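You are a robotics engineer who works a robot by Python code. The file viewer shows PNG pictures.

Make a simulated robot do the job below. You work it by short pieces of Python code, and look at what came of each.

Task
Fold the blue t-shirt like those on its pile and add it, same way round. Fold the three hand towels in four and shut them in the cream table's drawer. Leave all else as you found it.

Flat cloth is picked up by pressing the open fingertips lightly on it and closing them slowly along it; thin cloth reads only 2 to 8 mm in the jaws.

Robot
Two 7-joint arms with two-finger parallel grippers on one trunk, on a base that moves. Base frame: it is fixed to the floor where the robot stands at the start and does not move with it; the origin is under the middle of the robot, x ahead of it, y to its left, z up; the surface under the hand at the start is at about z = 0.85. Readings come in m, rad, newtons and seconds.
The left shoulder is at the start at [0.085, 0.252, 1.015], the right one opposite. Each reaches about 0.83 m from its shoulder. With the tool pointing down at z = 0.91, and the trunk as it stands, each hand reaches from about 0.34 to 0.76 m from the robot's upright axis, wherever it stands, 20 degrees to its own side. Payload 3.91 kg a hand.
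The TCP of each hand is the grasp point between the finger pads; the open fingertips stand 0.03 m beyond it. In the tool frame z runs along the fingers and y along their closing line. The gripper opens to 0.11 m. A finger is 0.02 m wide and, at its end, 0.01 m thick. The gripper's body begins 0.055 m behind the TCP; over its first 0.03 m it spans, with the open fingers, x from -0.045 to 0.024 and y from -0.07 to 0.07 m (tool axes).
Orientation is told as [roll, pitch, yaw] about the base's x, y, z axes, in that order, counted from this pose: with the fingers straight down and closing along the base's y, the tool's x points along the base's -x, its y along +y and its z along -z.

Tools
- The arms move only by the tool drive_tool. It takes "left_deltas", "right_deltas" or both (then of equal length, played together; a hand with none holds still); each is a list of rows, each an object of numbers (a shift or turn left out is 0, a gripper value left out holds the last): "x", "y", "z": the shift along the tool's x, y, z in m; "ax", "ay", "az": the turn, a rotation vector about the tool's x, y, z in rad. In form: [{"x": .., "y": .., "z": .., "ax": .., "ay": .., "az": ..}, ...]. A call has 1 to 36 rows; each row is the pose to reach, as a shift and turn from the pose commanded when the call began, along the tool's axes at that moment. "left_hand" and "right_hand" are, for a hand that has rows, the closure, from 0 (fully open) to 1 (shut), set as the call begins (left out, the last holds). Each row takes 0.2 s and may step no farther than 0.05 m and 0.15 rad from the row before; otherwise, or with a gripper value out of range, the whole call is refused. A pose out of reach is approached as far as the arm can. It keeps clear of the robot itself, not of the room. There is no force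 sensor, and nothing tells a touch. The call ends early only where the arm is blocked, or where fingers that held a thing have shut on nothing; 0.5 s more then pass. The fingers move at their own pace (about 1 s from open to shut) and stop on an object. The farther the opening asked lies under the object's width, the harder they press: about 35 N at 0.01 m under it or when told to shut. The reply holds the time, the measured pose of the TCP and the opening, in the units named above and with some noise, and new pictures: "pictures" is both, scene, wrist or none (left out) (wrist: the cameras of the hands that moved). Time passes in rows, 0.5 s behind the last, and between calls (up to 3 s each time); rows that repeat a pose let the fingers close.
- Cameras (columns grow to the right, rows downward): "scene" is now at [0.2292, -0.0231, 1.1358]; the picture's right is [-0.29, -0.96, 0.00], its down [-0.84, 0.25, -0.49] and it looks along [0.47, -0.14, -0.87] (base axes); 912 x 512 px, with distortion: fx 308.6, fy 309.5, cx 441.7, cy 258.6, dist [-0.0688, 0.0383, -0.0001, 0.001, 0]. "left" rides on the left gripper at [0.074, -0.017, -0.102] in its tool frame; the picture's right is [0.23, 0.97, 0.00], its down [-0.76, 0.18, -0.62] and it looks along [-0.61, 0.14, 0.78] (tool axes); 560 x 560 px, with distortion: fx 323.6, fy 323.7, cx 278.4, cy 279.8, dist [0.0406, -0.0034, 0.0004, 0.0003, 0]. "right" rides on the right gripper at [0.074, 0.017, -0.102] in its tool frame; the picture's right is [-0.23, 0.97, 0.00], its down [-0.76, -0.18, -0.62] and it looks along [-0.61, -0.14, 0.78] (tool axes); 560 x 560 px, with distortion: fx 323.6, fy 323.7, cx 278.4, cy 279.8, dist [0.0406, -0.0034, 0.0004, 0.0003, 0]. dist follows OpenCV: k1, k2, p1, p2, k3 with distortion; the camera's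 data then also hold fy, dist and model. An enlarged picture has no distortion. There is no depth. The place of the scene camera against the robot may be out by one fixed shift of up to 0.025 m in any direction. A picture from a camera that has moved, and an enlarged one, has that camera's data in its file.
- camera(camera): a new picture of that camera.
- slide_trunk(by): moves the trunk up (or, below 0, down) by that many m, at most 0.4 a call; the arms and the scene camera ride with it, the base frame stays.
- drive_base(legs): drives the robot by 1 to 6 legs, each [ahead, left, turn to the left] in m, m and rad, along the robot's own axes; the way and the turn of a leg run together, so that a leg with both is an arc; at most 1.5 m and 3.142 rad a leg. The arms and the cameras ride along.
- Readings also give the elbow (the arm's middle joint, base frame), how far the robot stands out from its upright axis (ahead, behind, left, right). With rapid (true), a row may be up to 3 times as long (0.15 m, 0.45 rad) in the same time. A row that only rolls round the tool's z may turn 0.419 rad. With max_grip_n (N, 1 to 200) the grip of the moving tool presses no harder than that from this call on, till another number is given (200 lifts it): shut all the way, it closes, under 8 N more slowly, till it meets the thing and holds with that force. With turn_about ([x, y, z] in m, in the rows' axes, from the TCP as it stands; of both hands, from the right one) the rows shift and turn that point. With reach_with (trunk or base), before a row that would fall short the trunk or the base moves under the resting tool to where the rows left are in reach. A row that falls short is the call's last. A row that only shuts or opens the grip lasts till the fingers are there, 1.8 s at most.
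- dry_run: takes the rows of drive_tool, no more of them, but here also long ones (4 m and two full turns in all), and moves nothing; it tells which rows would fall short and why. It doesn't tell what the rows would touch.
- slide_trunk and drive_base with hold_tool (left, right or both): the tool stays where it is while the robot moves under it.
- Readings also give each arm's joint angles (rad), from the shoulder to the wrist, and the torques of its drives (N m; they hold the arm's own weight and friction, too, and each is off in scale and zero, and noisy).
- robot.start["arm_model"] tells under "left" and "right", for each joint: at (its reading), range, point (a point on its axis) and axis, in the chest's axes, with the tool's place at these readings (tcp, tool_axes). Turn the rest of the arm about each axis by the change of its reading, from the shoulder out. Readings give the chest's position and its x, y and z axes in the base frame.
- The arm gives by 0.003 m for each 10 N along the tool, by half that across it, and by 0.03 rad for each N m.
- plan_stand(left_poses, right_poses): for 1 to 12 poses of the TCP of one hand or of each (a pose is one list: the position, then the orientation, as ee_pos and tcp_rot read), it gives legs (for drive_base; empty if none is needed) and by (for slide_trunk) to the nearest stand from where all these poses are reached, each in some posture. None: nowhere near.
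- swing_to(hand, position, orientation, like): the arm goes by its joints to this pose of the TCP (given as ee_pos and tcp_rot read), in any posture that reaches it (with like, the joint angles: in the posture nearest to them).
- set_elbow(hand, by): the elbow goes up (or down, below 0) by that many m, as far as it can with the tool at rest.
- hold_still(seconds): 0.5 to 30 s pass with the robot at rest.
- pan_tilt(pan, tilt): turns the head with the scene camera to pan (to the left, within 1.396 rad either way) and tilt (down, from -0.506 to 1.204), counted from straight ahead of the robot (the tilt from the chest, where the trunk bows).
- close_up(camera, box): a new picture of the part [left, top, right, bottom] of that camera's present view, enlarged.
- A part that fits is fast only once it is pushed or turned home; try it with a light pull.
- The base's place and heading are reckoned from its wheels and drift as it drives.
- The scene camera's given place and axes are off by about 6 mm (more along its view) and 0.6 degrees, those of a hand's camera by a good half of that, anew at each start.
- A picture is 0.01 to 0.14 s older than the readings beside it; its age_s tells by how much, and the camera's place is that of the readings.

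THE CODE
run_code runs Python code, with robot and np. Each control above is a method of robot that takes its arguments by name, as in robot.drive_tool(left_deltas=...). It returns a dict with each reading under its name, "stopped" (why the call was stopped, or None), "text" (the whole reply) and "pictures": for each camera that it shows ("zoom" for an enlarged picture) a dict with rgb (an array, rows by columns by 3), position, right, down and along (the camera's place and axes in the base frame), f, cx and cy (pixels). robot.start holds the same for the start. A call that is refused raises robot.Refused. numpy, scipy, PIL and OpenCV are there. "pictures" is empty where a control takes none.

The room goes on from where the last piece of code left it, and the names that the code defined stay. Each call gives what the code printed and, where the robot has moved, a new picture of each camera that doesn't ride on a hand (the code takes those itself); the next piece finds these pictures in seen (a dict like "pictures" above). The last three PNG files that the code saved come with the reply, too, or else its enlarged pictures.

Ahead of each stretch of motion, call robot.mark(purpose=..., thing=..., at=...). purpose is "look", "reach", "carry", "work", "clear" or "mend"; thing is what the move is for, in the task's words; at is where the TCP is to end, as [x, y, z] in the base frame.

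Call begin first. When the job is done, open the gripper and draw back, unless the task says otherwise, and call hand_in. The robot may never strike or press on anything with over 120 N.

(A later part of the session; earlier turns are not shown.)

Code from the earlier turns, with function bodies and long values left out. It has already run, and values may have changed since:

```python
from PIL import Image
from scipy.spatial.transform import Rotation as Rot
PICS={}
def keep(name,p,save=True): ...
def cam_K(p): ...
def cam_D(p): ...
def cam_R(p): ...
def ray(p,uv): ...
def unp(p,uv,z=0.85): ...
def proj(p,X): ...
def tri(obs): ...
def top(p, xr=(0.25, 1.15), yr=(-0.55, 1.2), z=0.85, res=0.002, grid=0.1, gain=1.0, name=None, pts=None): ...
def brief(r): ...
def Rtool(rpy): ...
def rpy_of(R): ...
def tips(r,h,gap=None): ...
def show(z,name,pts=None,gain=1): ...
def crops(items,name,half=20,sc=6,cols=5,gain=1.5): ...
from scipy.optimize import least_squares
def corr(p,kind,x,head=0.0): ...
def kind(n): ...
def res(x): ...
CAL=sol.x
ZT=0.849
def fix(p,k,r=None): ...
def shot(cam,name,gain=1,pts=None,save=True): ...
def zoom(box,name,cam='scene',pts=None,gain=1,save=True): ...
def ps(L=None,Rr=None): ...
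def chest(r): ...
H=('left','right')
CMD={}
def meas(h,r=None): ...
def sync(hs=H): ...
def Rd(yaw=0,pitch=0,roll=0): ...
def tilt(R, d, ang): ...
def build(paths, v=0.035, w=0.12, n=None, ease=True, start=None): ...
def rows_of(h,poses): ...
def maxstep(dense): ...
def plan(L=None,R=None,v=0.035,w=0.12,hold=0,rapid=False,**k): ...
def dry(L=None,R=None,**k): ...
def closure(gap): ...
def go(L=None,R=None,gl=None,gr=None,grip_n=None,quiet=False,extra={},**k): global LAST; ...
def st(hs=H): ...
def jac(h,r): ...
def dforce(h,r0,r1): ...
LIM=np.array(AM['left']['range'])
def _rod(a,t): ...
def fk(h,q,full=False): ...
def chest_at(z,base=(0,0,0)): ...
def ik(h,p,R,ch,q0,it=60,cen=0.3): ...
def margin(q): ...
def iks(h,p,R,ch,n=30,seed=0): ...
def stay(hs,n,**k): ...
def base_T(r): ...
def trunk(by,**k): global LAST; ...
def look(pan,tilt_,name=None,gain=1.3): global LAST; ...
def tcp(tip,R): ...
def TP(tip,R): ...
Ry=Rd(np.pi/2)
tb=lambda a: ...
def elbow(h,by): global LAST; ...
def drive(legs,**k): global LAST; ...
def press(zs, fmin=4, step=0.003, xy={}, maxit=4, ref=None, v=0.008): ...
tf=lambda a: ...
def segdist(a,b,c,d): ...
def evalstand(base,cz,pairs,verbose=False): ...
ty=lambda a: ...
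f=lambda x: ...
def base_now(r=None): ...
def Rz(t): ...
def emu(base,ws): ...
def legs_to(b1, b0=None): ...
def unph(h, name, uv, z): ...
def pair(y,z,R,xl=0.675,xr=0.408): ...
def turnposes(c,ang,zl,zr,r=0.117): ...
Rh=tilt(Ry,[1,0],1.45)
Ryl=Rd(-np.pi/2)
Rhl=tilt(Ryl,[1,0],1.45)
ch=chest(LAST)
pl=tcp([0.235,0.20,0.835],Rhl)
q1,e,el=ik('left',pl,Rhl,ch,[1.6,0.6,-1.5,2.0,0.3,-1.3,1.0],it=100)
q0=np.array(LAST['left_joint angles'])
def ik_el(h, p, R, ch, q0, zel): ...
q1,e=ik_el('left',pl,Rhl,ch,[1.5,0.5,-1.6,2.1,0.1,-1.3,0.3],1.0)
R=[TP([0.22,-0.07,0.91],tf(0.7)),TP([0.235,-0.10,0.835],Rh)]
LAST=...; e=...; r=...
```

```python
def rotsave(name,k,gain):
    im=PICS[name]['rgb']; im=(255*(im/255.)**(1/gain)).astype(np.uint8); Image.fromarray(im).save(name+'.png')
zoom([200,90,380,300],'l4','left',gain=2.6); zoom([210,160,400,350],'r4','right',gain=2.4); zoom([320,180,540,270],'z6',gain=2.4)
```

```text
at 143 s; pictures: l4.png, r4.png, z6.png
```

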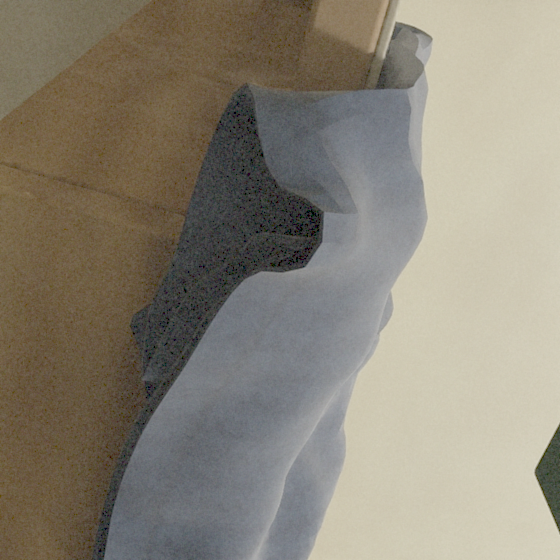

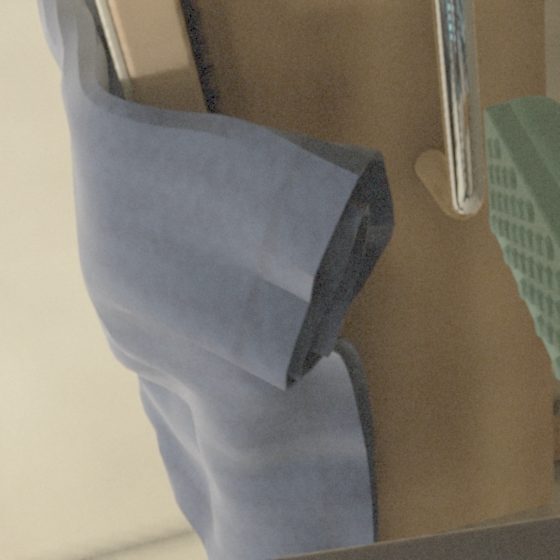

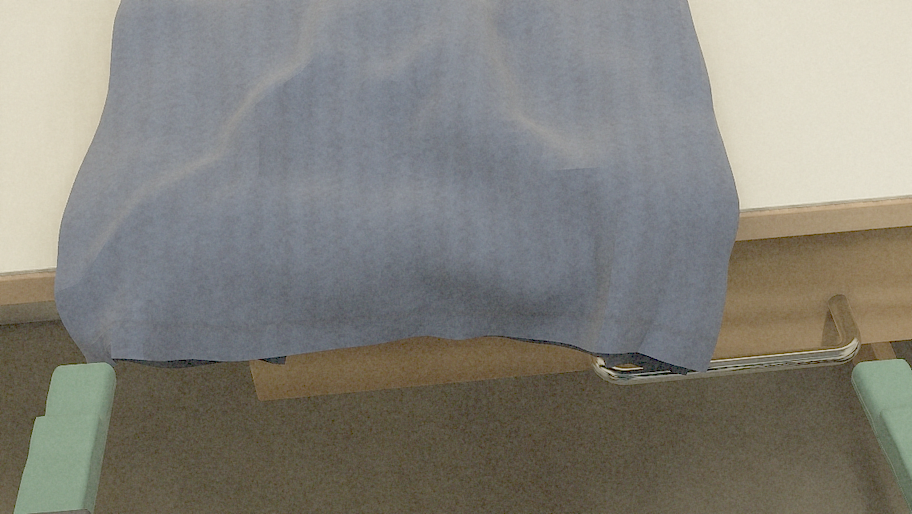

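```python
def zavg(box,name,cam='scene',n=6,gain=2,scale=1.0,pts=None):
    zs=[robot.close_up(camera=cam,box=[int(b) for b in box])['pictures']['zoom'] for i in range(n)]
    z=fix(zs[0],cam); a=np.mean([q['rgb'].astype(float) for q in zs],0)
    z['rgb']=(255*np.clip(a*scale/255,0,1)**(1/gain)).astype(np.uint8); PICS[name]=z; show(z,name,pts); return z
zavg([210,110,340,270],'l4','left',n=10,gain=2.6,scale=2.5); zavg([270,190,380,310],'r4','right',n=8,gain=2.4,scale=2)
print(tri([(PICS['z6'],(706,372)),(PICS['r3'],(309,291))]),tri([(PICS['z6'],(706,372)),(PICS['r3'],(333,218))]))
print(tri([(PICS['z6'],(829,300)),(PICS['r3'],(347,49))]),tri([(PICS['z6'],(850,358)),(PICS['r3'],(357,57))]),tri([(PICS['z6'],(610,379)),(PICS['r3'],(368,228))]))
```

```text
(array([ 0.2757, -0.0357,  0.8282]), [0.005830360765170415, 0.005830360765170282]) (array([ 0.3147, -0.0541,  0.7916]), [0.004224844113142284, 0.004224844113142403])
(array([ 0.3898, -0.1425,  0.7513]), [0.0055949855567493075, 0.0055949855567494185]) (array([ 0.3443, -0.1407,  0.7579]), [0.006067200631325771, 0.006067200631325893]) (array([ 0.3463, -0.0167,  0.7551]), [0.006460159225351554, 0.006460159225351615])
at 143 s; pictures: l4.png, r4.png
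```

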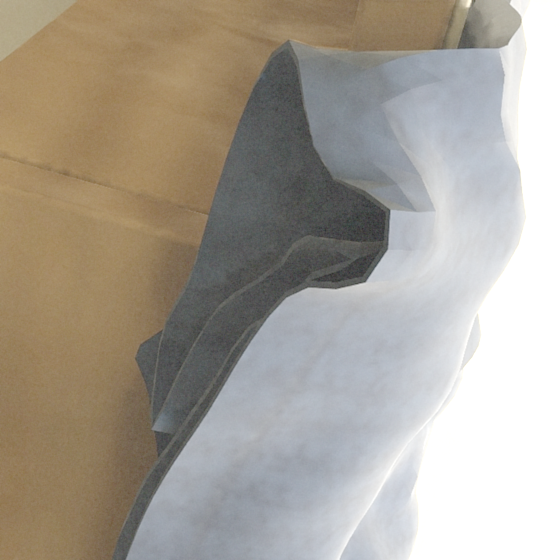

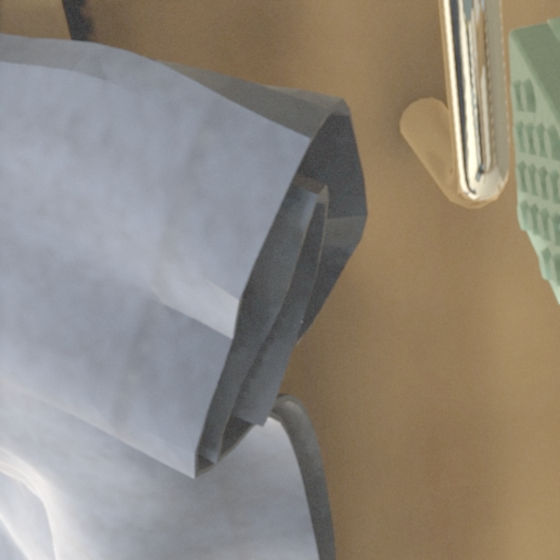

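```python
print(tri([(PICS['z6'],(597,355)),(PICS['r3'],(309,291))]),tri([(PICS['z6'],(650,352)),(PICS['r3'],(315,262))]))
print(tri([(PICS['z6'],(283,362)),(PICS['l4'],(155,430))]),tri([(PICS['z6'],(105,362)),(PICS['l4'],(290,41))]),tri([(PICS['z6'],(113,358)),(PICS['l4'],(385,210))]))
Rh=tilt(Ry,[1,0],np.pi/2); Rhl=tilt(Ryl,[1,0],np.pi/2)
L=[TP([0.27,0.19,0.83],Rhl),TP([0.30,0.19,0.83],Rhl)]; R=[TP([0.265,-0.025,0.83],Rh),TP([0.30,-0.022,0.83],Rh)]
r=dry(L,R,v=0.025)
if 'every row' in r['text']:
    robot.mark(purpose='reach',thing='blue t-shirt, hem ends',at=[0.305,-0.022,0.83])
    go(L,R,v=0.025,gl=0.11,gr=0.11)
    shot('left','l3',gain=2.4); shot('right','r3',gain=2.2); zoom([320,180,540,290],'z6',gain=2.4)
```

```text
(array([0.3063, 0.0006, 0.8202]), [0.004273861698041444, 0.004273861698041523]) (array([ 0.3113, -0.024 ,  0.8116]), [0.0026633950708644352, 0.0026633950708643377])
(array([0.3168, 0.1419, 0.8111]), [0.001558581568681535, 0.0015585815686816498]) (array([0.319 , 0.2215, 0.82  ]), [0.0016976007854364475, 0.00169760078543628]) (array([0.2974, 0.2073, 0.8448]), [0.001149789143489715, 0.0011497891434896158])
7 rows; every row is in reach
left [0.2699 0.1895 0.8299] err mm [-0.1 -0.5 -0.1] rot err [-0.004  0.004  0.003] gap 0.1096 q [ 1.62  0.45 -2.04  1.82 -0.58 -1.62  0.49] elbow [0.07 0.45 0.99]
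right [ 0.2696 -0.0226  0.8287] err mm [-0.4 -0.6 -1.3] rot err [-0.012  0.004 -0.006] gap 0.1099 q [ 1.58  0.45 -2.    1.81 -0.6  -1.61  0.44] elbow [ 0.07 -0.29  0.98]
t 144.6 base [-0.2729, 0.0824, -0.003] chest [-0.2261, 0.0799, 1.1394]
at 145 s; pictures: scene, l3.png, r3.png, z6.png
```

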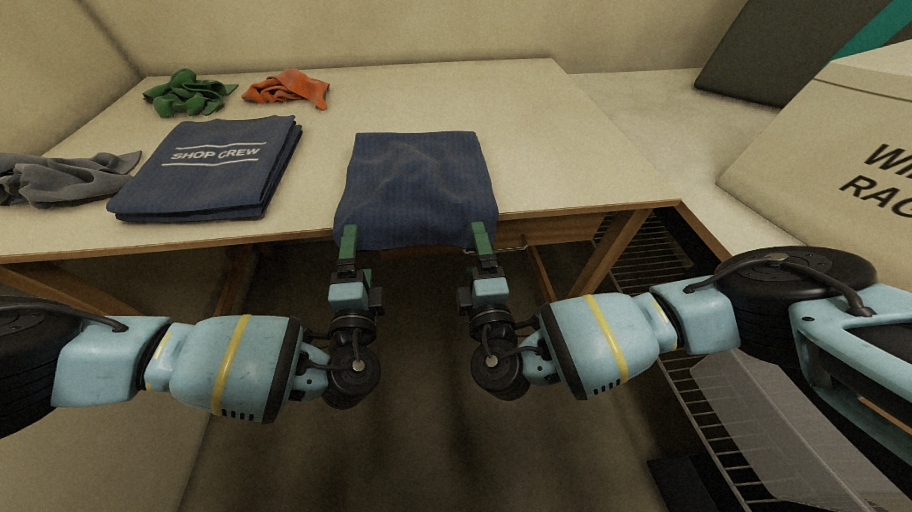

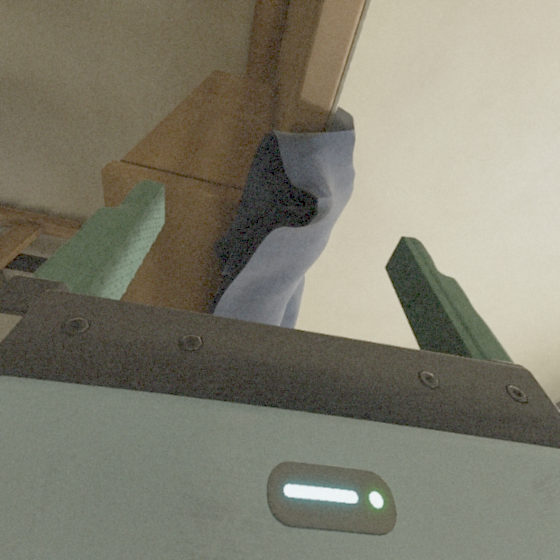

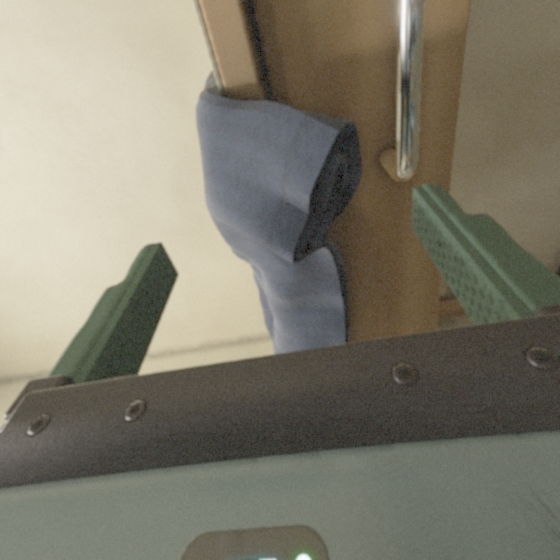

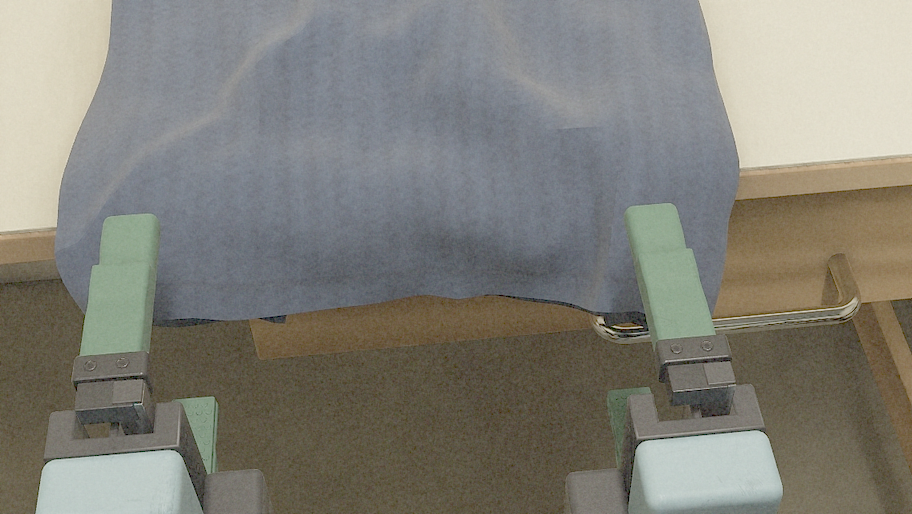

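```python
oR=CAL[24:27]; oL=CAL[21:24]
for n,a_,b_ in(('corner',(345,100),(352,122)),('tip',(195,476),(294,261)),('flap',(367,215),(361,165)),('handle',(480,195),(404,174))):
    X,e=tri([(PICS['r4'],a_),(PICS['r3'],b_)]); print('R',n,X-oR,np.round(e,4))
for n,a_,b_ in(('corner',(290,41),(273,131)),('top',(388,215),(317,200)),('collar',(137,348),(216,246)),('flap',(153,430),(222,275))):
    X,e=tri([(PICS['l4'],a_),(PICS['l3'],b_)]); print('L',n,X-oL,np.round(e,4))
print(unph('right','r3',[(213,70),(200,0)],ZT), unph('left','l3',[(331,105),(366,0)],ZT))
```

```text
R corner [ 0.3276 -0.0574  0.7915] [0.001 0.001]
R tip [ 0.3078 -0.0048  0.8283] [0.0004 0.0004]
R flap [ 0.3178 -0.0415  0.7913] [0.0001 0.0001]
R handle [ 0.3503 -0.0193  0.763 ] [0.0004 0.0004]
L corner [0.3122 0.2264 0.8175] [0.0001 0.0001]
L top [0.2971 0.2076 0.8414] [0.0003 0.0003]
L collar [0.3192 0.1589 0.7996] [0.0006 0.0006]
L flap [0.3166 0.1418 0.806 ] [0.0001 0.0001]
[[ 0.3659 -0.0857  0.8522]
 [ 0.3839 -0.1124  0.8522]] [[0.3544 0.235  0.8453]
 [0.3474 0.2754 0.8453]]
at 145 s; pictures: none, as the robot has not moved
```

```python
go([TP([0.326,0.208,0.838],Rhl)],[TP([0.335,-0.033,0.834],Rh)],v=0.02,quiet=True)
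go([TP([0.326,0.208,0.845],Rhl),TP([0.316,0.208,0.868],Rhl)],[TP([0.328,-0.033,0.842],Rh),TP([0.308,-0.033,0.868],Rh)],v=0.012,gl=0.045,gr=0.045)
zavg([170,90,400,330],'l4','left',n=4,gain=2.4,scale=1.5); zavg([160,90,400,330],'r4','right',n=4,gain=2.2,scale=1.5); zoom([320,180,540,290],'z6',gain=2.4)
```

```text
left [0.2861 0.2079 0.8677] err mm [ 0.1 -0.1 -0.3] rot err [ 0.002 -0.002 -0.002] gap 0.0609 q [ 1.71  0.53 -2.03  1.9  -0.54 -1.57  0.45] elbow [0.07 0.48 1.02]
right [ 0.2772 -0.034   0.8668] err mm [-0.8 -1.  -1.2] rot err [-0.013  0.011 -0.003] gap 0.0545 q [ 1.66  0.51 -1.98  1.92 -0.54 -1.59  0.39] elbow [ 0.07 -0.31  1.  ]
t 147.5 base [-0.2729, 0.0825, -0.003] chest [-0.2261, 0.0799, 1.1391]
at 149 s; pictures: scene, l4.png, r4.png, z6.png
```

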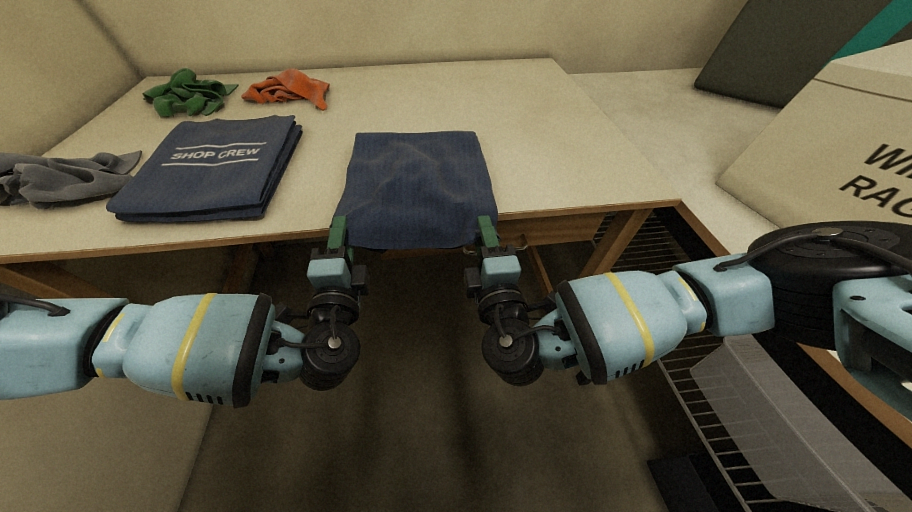

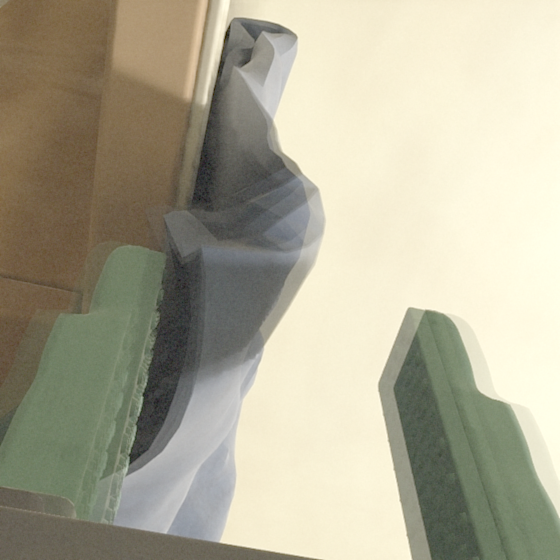

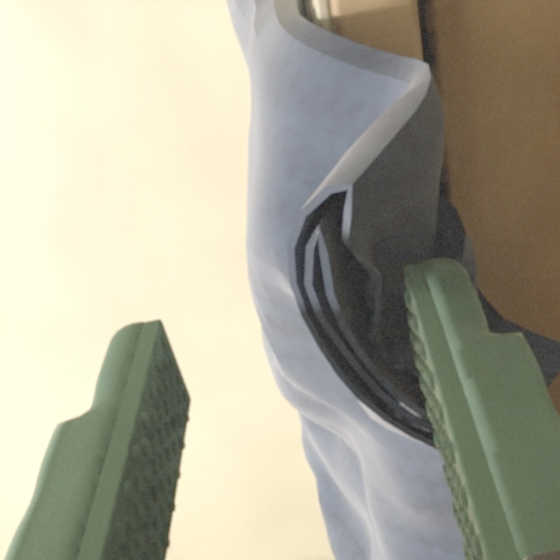

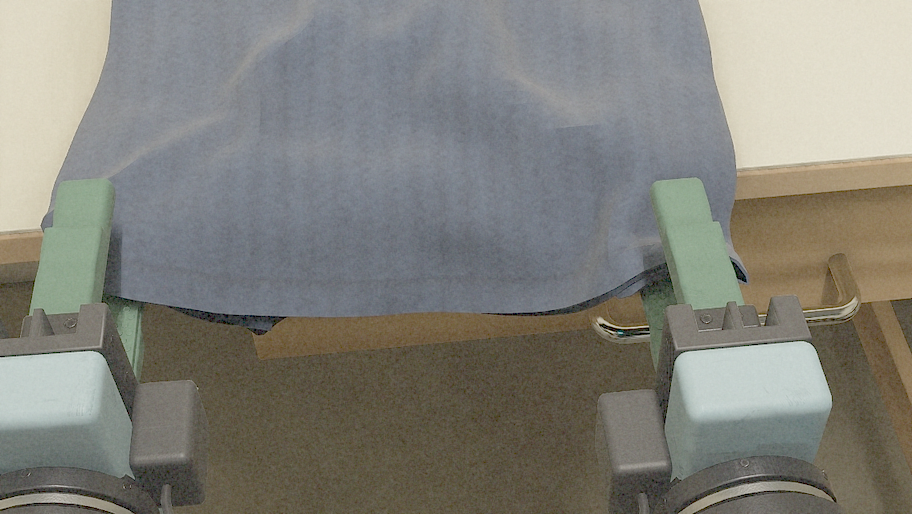

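```python
robot.mark(purpose='work',thing='blue t-shirt: bring the hem level with the shoulders',at=[0.315,-0.028,0.872])
go([TP([0.319,0.208,0.864],Rhl)],[TP([0.312,-0.033,0.864],Rh)],n=5,ease=False,gl=0,gr=0,grip_n=20)
if min(LAST['left_finger_gap'],LAST['right_finger_gap'])>0.001:
    go([TP([0.33,0.208,0.89],Rhl),TP([0.375,0.208,0.905],Rhl)],[TP([0.325,-0.033,0.89],Rh),TP([0.375,-0.033,0.905],Rh)],v=0.02)
zavg([130,60,400,330],'l4','left',n=3,gain=2.4,scale=1.5); zavg([160,60,440,330],'r4','right',n=3,gain=2.2,scale=1.5); zavg([320,150,540,290],'z6',gain=2.4,n=3)
```

```text
left [0.2889 0.2075 0.8642] err mm [-0.1 -0.5  0.2] rot err [ 0.003 -0.001 -0.003] gap 0.0139 q [ 1.7   0.52 -2.02  1.88 -0.54 -1.56  0.46] elbow [0.07 0.48 1.01]
right [ 0.281  -0.0337  0.863 ] err mm [-1.  -0.7 -1. ] rot err [-0.011  0.011 -0.003] gap 0.0148 q [ 1.66  0.5  -1.99  1.89 -0.54 -1.59  0.41] elbow [ 0.07 -0.31  1.  ]
t 150.6 base [-0.2729, 0.0824, -0.003] chest [-0.2261, 0.0798, 1.1393]
left [0.3448 0.208  0.9054] err mm [-0.2  0.   0.4] rot err [ 0.002 -0.002 -0.002] gap 0.0038 q [ 1.79  0.52 -1.96  1.8  -0.44 -1.42  0.44] elbow [0.08 0.47 1.04]
right [ 0.3443 -0.033   0.9037] err mm [-0.7  0.  -1.3] rot err [-0.009  0.01  -0.005] gap 0.0041 q [ 1.76  0.49 -1.92  1.78 -0.42 -1.43  0.39] elbow [ 0.08 -0.3   1.03]
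t 152.6 base [-0.2729, 0.0824, -0.003] chest [-0.2263, 0.0798, 1.1396]
at 154 s; pictures: scene, l4.png, r4.png, z6.png
```

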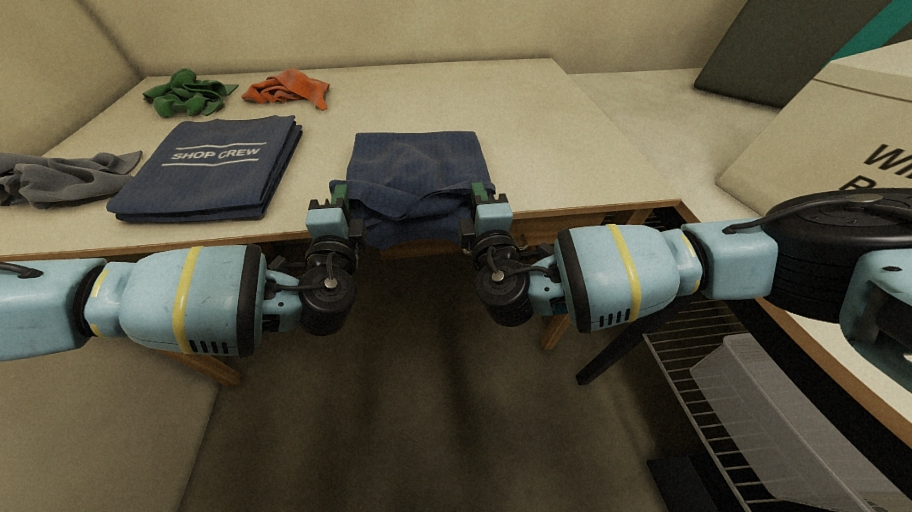

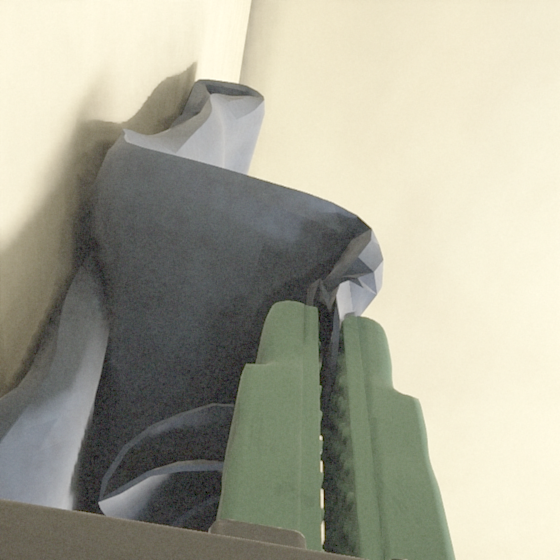

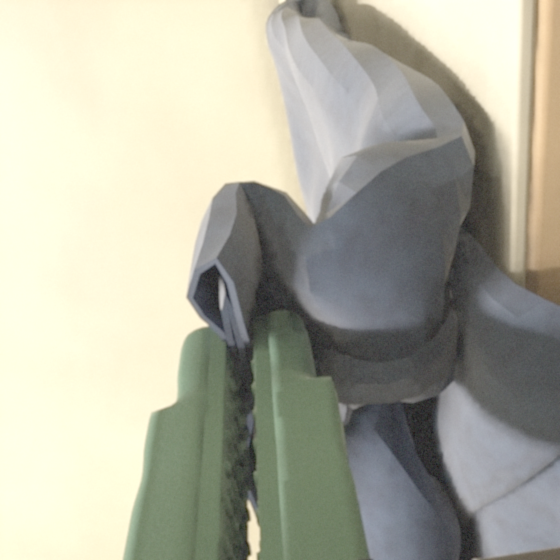

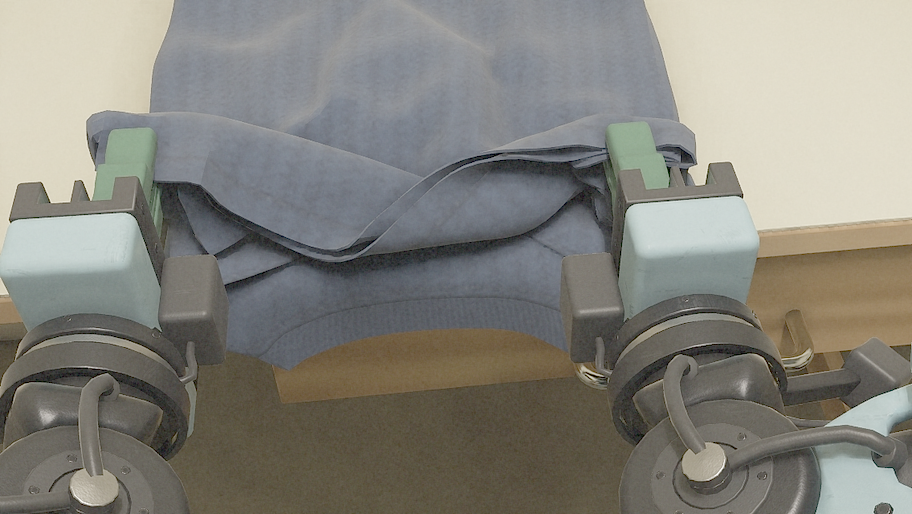

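```python
go([TP([0.345,0.21,0.89],Rhl),TP([0.322,0.21,0.870],Rhl),TP([0.346,0.21,0.868],Rhl)],[TP([0.34,-0.036,0.89],Rh),TP([0.315,-0.036,0.872],Rh),TP([0.349,-0.036,0.872],Rh)],v=0.015)
zavg([130,60,400,330],'l4','left',n=3,gain=2.4,scale=1.5); zavg([160,60,440,330],'r4','right',n=3,gain=2.2,scale=1.5); zavg([320,150,540,290],'z6',gain=2.4,n=3)
```

```text
left [0.3159 0.2105 0.868 ] err mm [-0.1  0.5  0. ] rot err [ 0.002 -0.002 -0.002] gap 0.0038 q [ 1.72  0.52 -1.99  1.82 -0.52 -1.48  0.47] elbow [0.07 0.47 1.02]
right [ 0.3184 -0.0365  0.8702] err mm [-0.6 -0.5 -1.8] rot err [-0.01   0.009 -0.005] gap 0.0041 q [ 1.7   0.49 -1.96  1.8  -0.5  -1.49  0.43] elbow [ 0.08 -0.3   1.01]
t 156.4 base [-0.2729, 0.0824, -0.003] chest [-0.2259, 0.0797, 1.1386]
at 157 s; pictures: scene, l4.png, r4.png, z6.png
```

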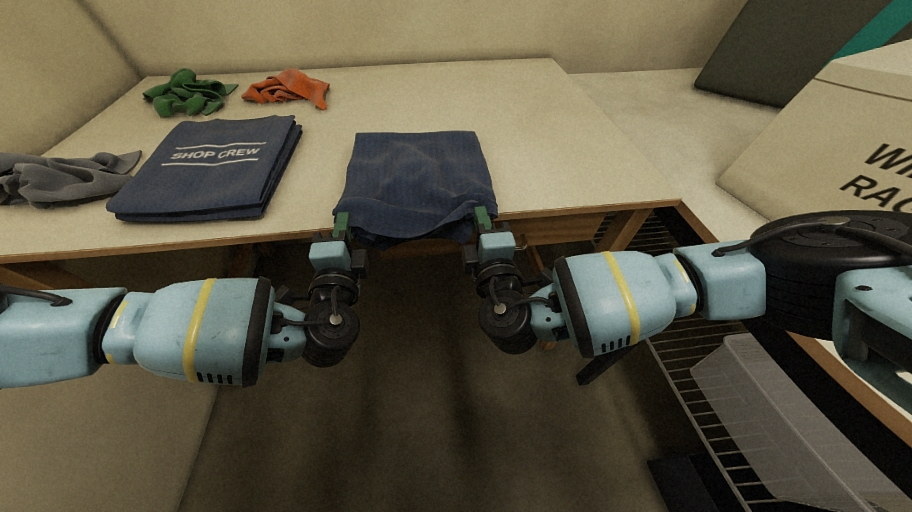

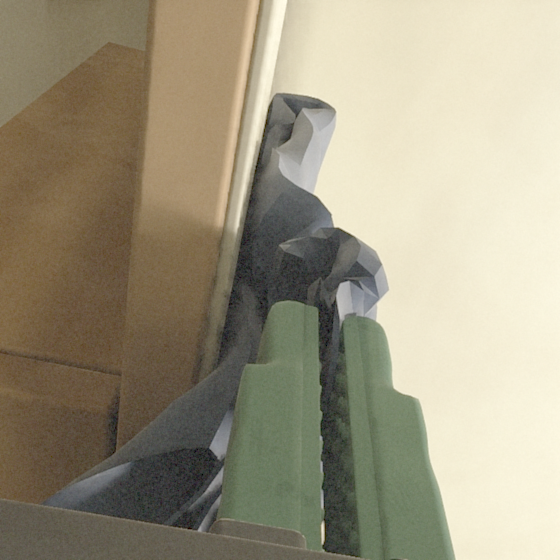

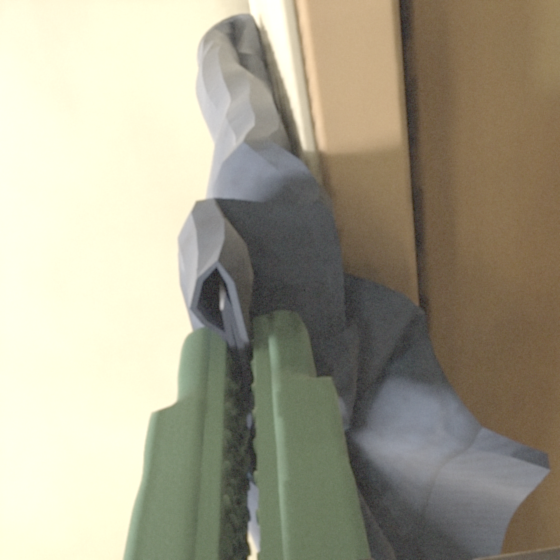

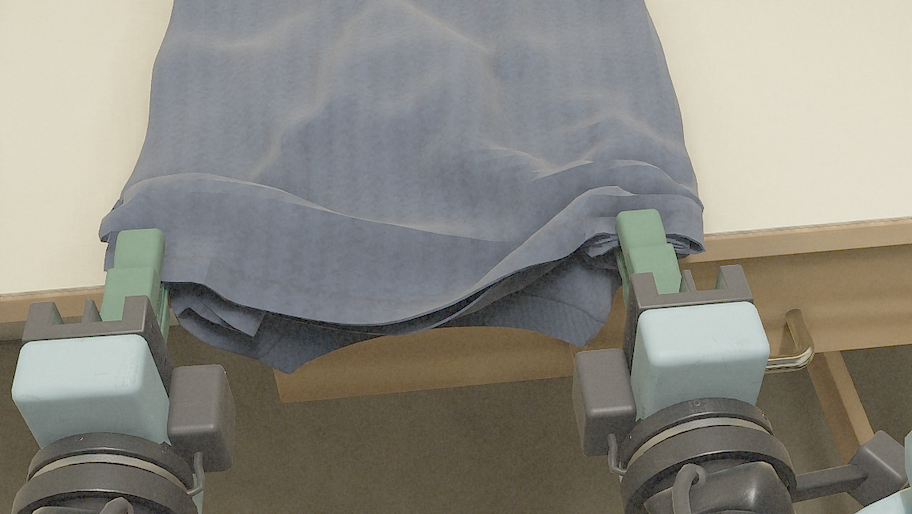

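```python
print(tri([(PICS['z6'],(583,348)),(PICS['r4'],(548,465))]),tri([(PICS['z6'],(292,372)),(PICS['l4'],(45,505))]))
robot.mark(purpose='reach',thing='folded blue t-shirt, both shoulders with the hem',at=[0.314,-0.018,0.85])
go([TP([0.344,0.21,0.872],Rhl)],[TP([0.347,-0.036,0.875],Rh)],n=2,ease=False,gl=0.022,gr=0.022,grip_n=200,quiet=True)
go([TP([0.30,0.21,0.868],Rhl),TP([0.275,0.19,0.84],Rhl)],[TP([0.30,-0.036,0.87],Rh),TP([0.275,-0.02,0.84],Rh)],v=0.02)
zavg([130,60,400,330],'l4','left',n=3,gain=2.4,scale=1.5); zavg([160,60,440,330],'r4','right',n=3,gain=2.2,scale=1.5); zavg([320,150,540,290],'z6',gain=2.4,n=3)
```

```text
(array([ 0.3291, -0.0035,  0.8052]), [0.0040205712288359195, 0.00402057122883587]) (array([0.3277, 0.1538, 0.8113]), [0.009484688234016717, 0.009484688234016684])
left [0.2444 0.19   0.8396] err mm [-0.6  0.  -0.4] rot err [ 0.002 -0.002 -0.002] gap 0.022 q [ 1.61  0.48 -2.05  1.92 -0.61 -1.68  0.44] elbow [0.06 0.46 0.99]
right [ 0.2441 -0.0205  0.8377] err mm [-0.9 -0.5 -2.3] rot err [-0.012  0.009 -0.004] gap 0.0223 q [ 1.58  0.46 -2.02  1.91 -0.61 -1.68  0.4 ] elbow [ 0.06 -0.29  0.98]
t 159.5 base [-0.2729, 0.0824, -0.003] chest [-0.2258, 0.0797, 1.139]
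at 161 s; pictures: scene, l4.png, r4.png, z6.png
```

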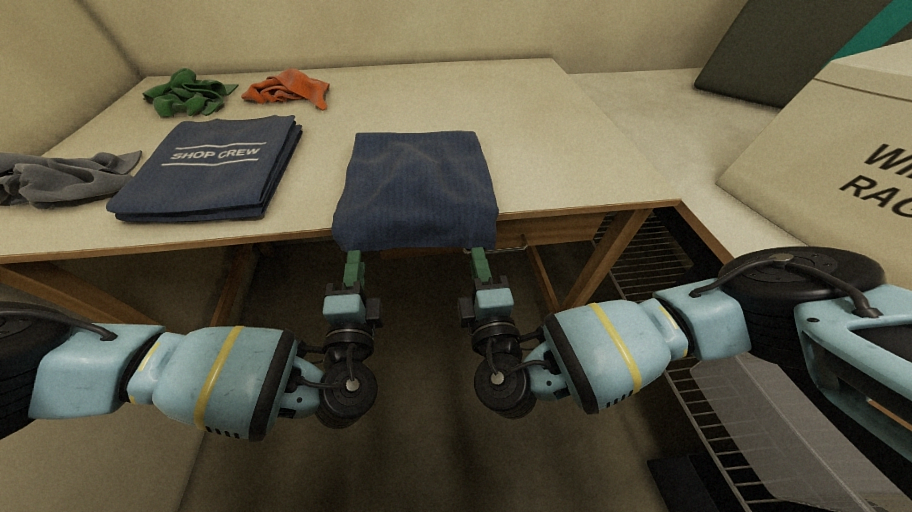

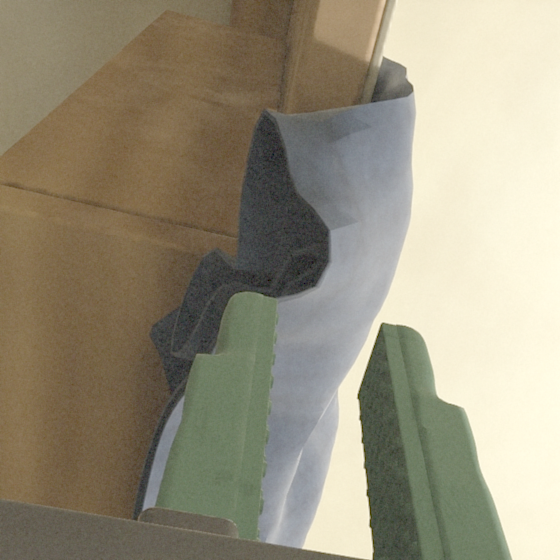

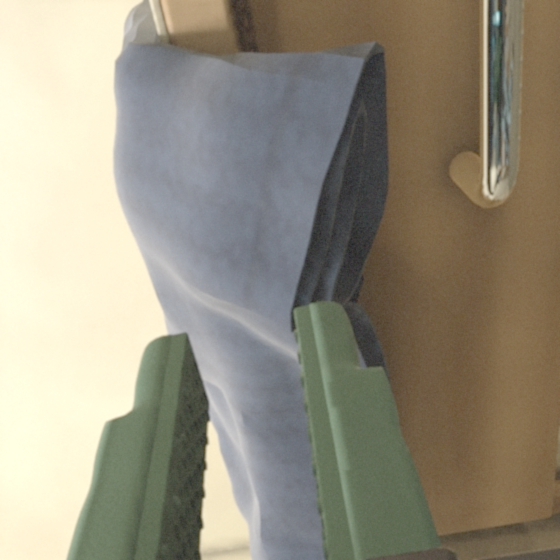

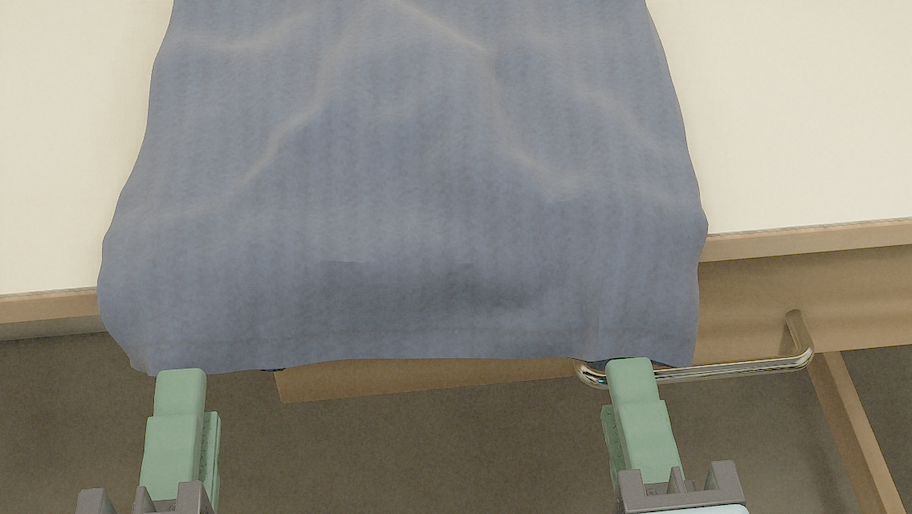

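```python
robot.mark(purpose='mend',thing='blue t-shirt: refold the hem level with the shoulders',at=[0.315,-0.036,0.872])
go([TP([0.285,0.208,0.838],Rhl),TP([0.328,0.208,0.838],Rhl)],[TP([0.285,-0.036,0.834],Rh),TP([0.337,-0.036,0.833],Rh)],v=0.015,gl=0.11,gr=0.11,quiet=True)
go([TP([0.328,0.208,0.845],Rhl),TP([0.32,0.208,0.868],Rhl)],[TP([0.333,-0.036,0.842],Rh),TP([0.315,-0.036,0.868],Rh)],v=0.008,gl=0.045,gr=0.045)
zavg([170,90,400,330],'l4','left',n=3,gain=2.4,scale=1.5); zavg([160,90,400,330],'r4','right',n=3,gain=2.2,scale=1.5); zoom([320,180,540,290],'z6',gain=2.4)
```

```text
left [0.2894 0.2083 0.8681] err mm [-0.6  0.3  0.1] rot err [-0.    -0.003 -0.002] gap 0.0452 q [ 1.7   0.53 -2.02  1.89 -0.54 -1.56  0.46] elbow [0.07 0.48 1.02]
right [ 0.2845 -0.037   0.8664] err mm [-0.5 -1.  -1.6] rot err [-0.009  0.009 -0.004] gap 0.0449 q [ 1.67  0.51 -1.98  1.9  -0.54 -1.57  0.41] elbow [ 0.07 -0.31  1.01]
t 164.5 base [-0.2729, 0.0824, -0.003] chest [-0.2264, 0.0799, 1.1396]
at 165 s; pictures: scene, l4.png, r4.png, z6.png
```

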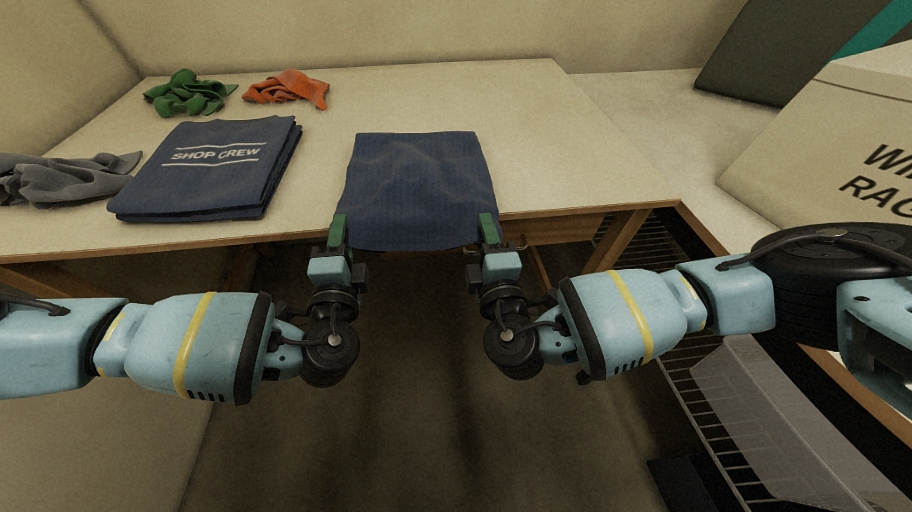

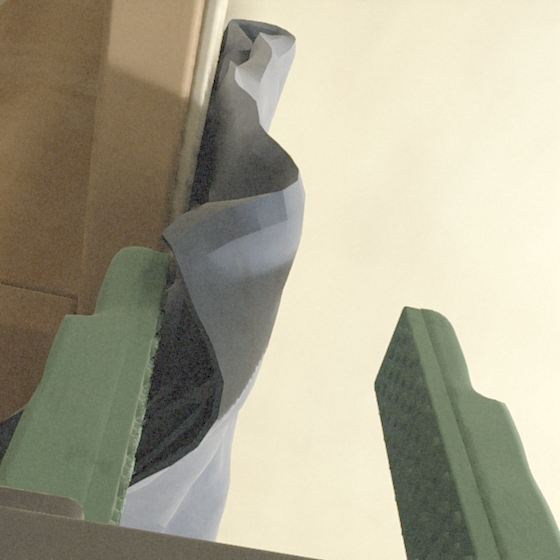

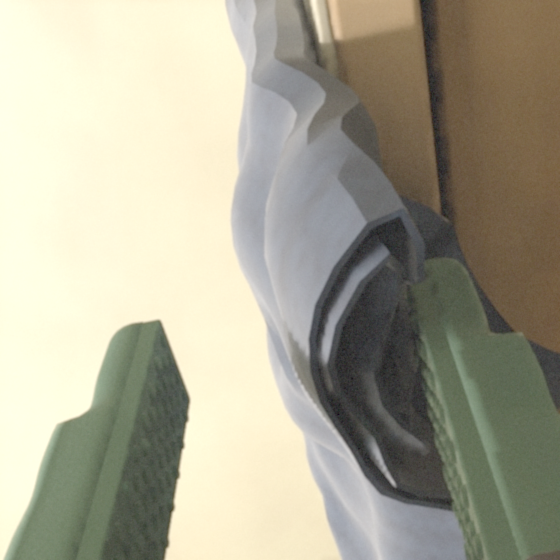

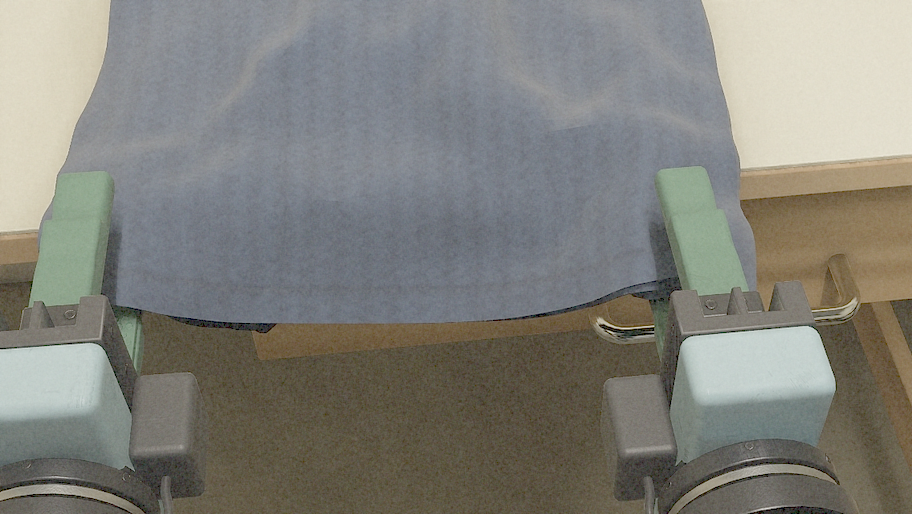

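```python
tfl=lambda a:tilt(Ryl,[1,0],a)
def both(x,z,a,yl,yr,dxr=0,dzr=0.002): return TP([x,yl,z],tfl(a)),TP([x+dxr,yr,z+dzr],tf(a))
def seqs(ws): return [w[0] for w in ws],[w[1] for w in ws]
go([TP([0.322,0.208,0.864],Rhl)],[TP([0.319,-0.036,0.865],Rh)],n=6,ease=False,gl=0,gr=0,grip_n=30)
L,R=seqs([both(0.34,0.885,1.5,0.208,-0.036),both(0.46,1.0,1.25,0.208,-0.04),both(0.58,1.12,1.1,0.208,-0.04)])
r=dry(L,R,v=0.035)
if 'every row' in r['text'] and min(LAST['left_finger_gap'],LAST['right_finger_gap'])>0.001:
    go(L,R,v=0.035,quiet=True)
    drive([[0.085,0,0]])
    zavg([280,40,600,290],'z6',gain=2.2,n=3); shot('left','l3',gain=2.2); shot('right','r3',gain=2.2)
```

```text
left [0.2913 0.208  0.8642] err mm [-0.7  0.   0.2] rot err [-0.    -0.003 -0.002] gap 0.0041 q [ 1.7   0.53 -2.02  1.88 -0.55 -1.55  0.46] elbow [0.07 0.48 1.01]
right [ 0.2884 -0.0363  0.8629] err mm [-0.6 -0.3 -2.1] rot err [-0.009  0.009 -0.004] gap 0.0049 q [ 1.66  0.51 -1.98  1.87 -0.54 -1.56  0.41] elbow [ 0.07 -0.31  1.01]
t 167.3 base [-0.2729, 0.0824, -0.003] chest [-0.2264, 0.08, 1.1396]
13 rows; every row is in reach
left [0.6389 0.2098 1.1321] err mm [-0.9 -0.3 -0.1] rot err [ 0.004 -0.001 -0.002] gap 0.0038 q [ 2.24  0.18 -1.7   0.82  0.96 -0.81 -0.63] elbow [0.2  0.37 1.19]
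right [ 0.6418 -0.0372  1.1306] err mm [ 1.4  1.8 -3.6] rot err [-0.014  0.004 -0.002] gap 0.0046 q [ 2.22  0.15 -1.64  0.78  0.93 -0.83 -0.66] elbow [ 0.21 -0.19  1.19]
t 172.0 base [-0.1872, 0.0783, 0.005] chest [-0.1397, 0.0804, 1.1402]
at 173 s; pictures: scene, z6.png, l3.png, r3.png
```

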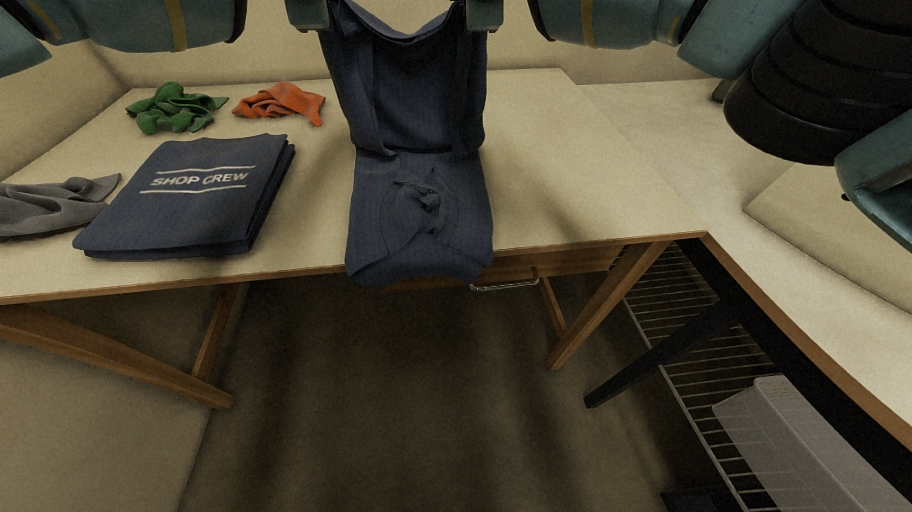

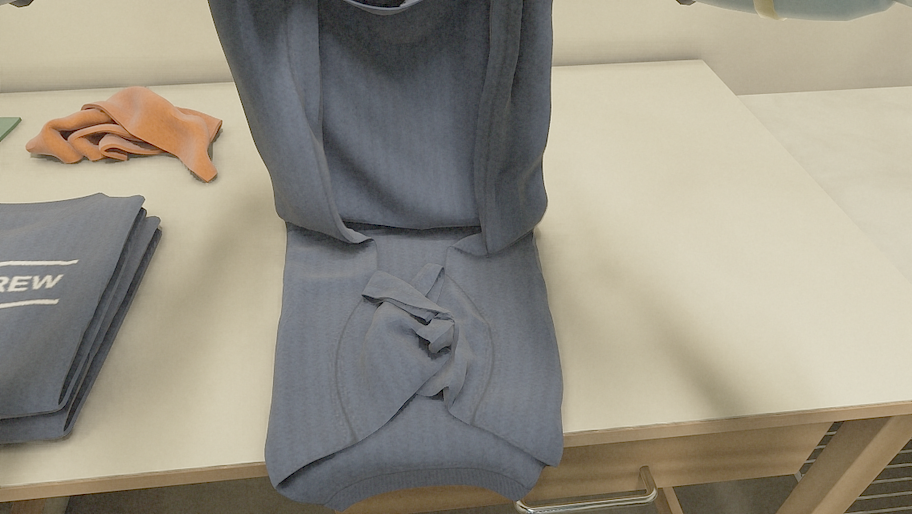

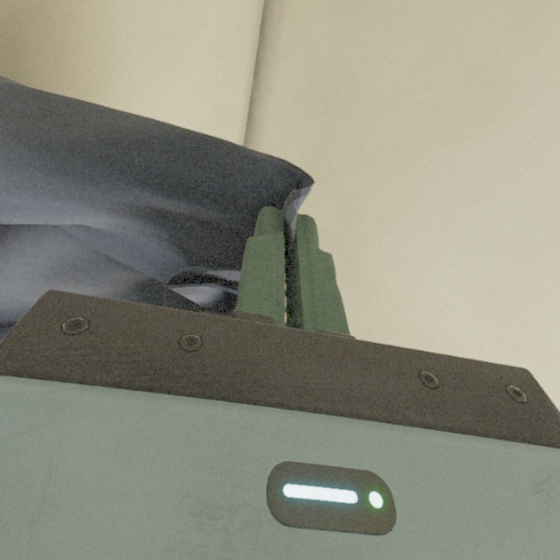

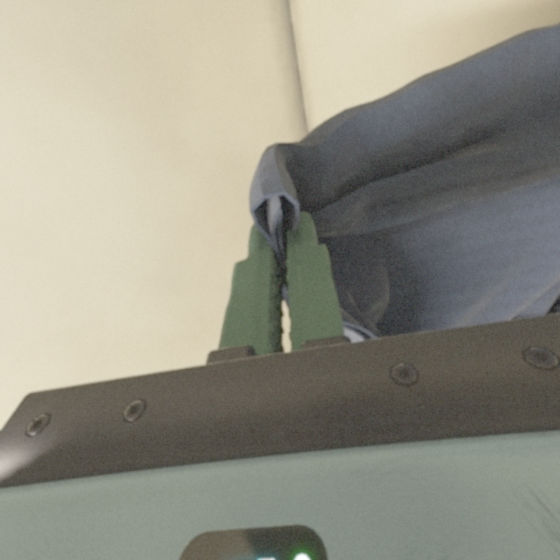

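```python
print(unp(PICS['z6'],[(287,222),(410,230),(533,228),(275,380),(558,380)],ZT+0.006))
print(unp(PICS['z6'],[(200,483),(600,432)],ZT), unp(PICS['z6'],[(275,488),(560,465)],0.835))
zavg([330,110,520,200],'z7',gain=2.2,n=3)
```

```text
[[ 0.6916  0.2176  0.855 ]
 [ 0.6629  0.0776  0.855 ]
 [ 0.6546 -0.0619  0.855 ]
 [ 0.4357  0.2075  0.855 ]
 [ 0.4131 -0.0444  0.855 ]]
[[ 0.3315  0.2578  0.849 ]
 [ 0.3549 -0.07    0.849 ]] [[ 0.3315  0.2024  0.835 ]
 [ 0.3337 -0.0334  0.835 ]]
at 173 s; pictures: z7.png
```

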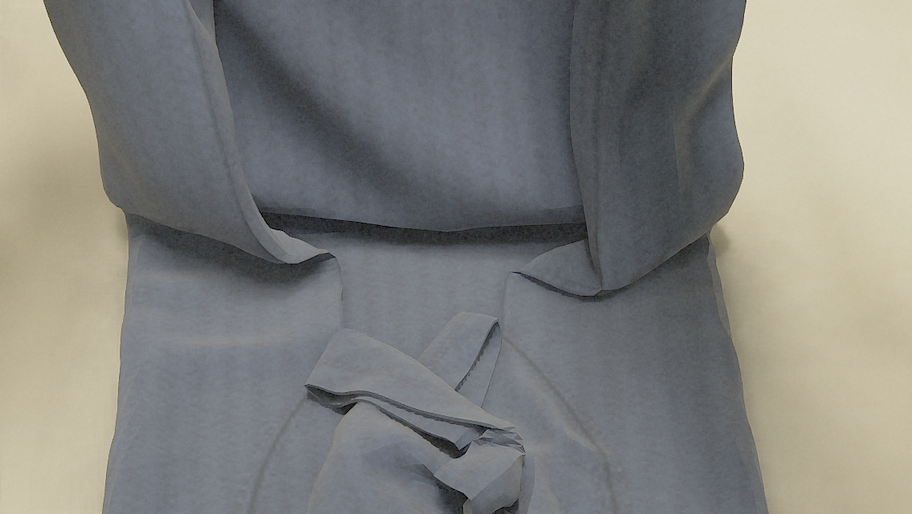

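```python
L,R=seqs([both(0.60,1.075,1.1,0.209,-0.04),both(0.46,0.945,1.2,0.209,-0.04),both(0.385,0.885,1.35,0.208,-0.037),both(0.346,0.870,1.45,0.207,-0.035,dzr=0.004)])
r=dry(L,R,v=0.03)
if 'every row' in r['text']:
    go(L,R,v=0.03)
    zavg([300,110,560,330],'z6',gain=2.2,n=3)
    top(PICS['z6'],xr=(0.25,0.75),yr=(-0.16,0.38),z=ZT+0.012,res=0.001,grid=0.05,name='t6')
```

```text
16 rows; every row is in reach
left [0.3148 0.2075 0.8741] err mm [-1.4  0.5  0.5] rot err [ 0.002 -0.    -0.003] gap 0.0038 q [ 1.76  0.55 -2.09  2.13 -0.42 -1.7   0.42] elbow [0.16 0.49 1.03]
right [ 0.3146 -0.0358  0.8763] err mm [-1.6 -0.8 -1.3] rot err [-0.014  0.005  0.   ] gap 0.0046 q [ 1.73  0.53 -2.05  2.12 -0.41 -1.72  0.38] elbow [ 0.16 -0.32  1.02]
t 177.4 base [-0.1868, 0.0783, 0.005] chest [-0.1402, 0.0803, 1.1396]
at 178 s; pictures: scene, z6.png, t6.png
```

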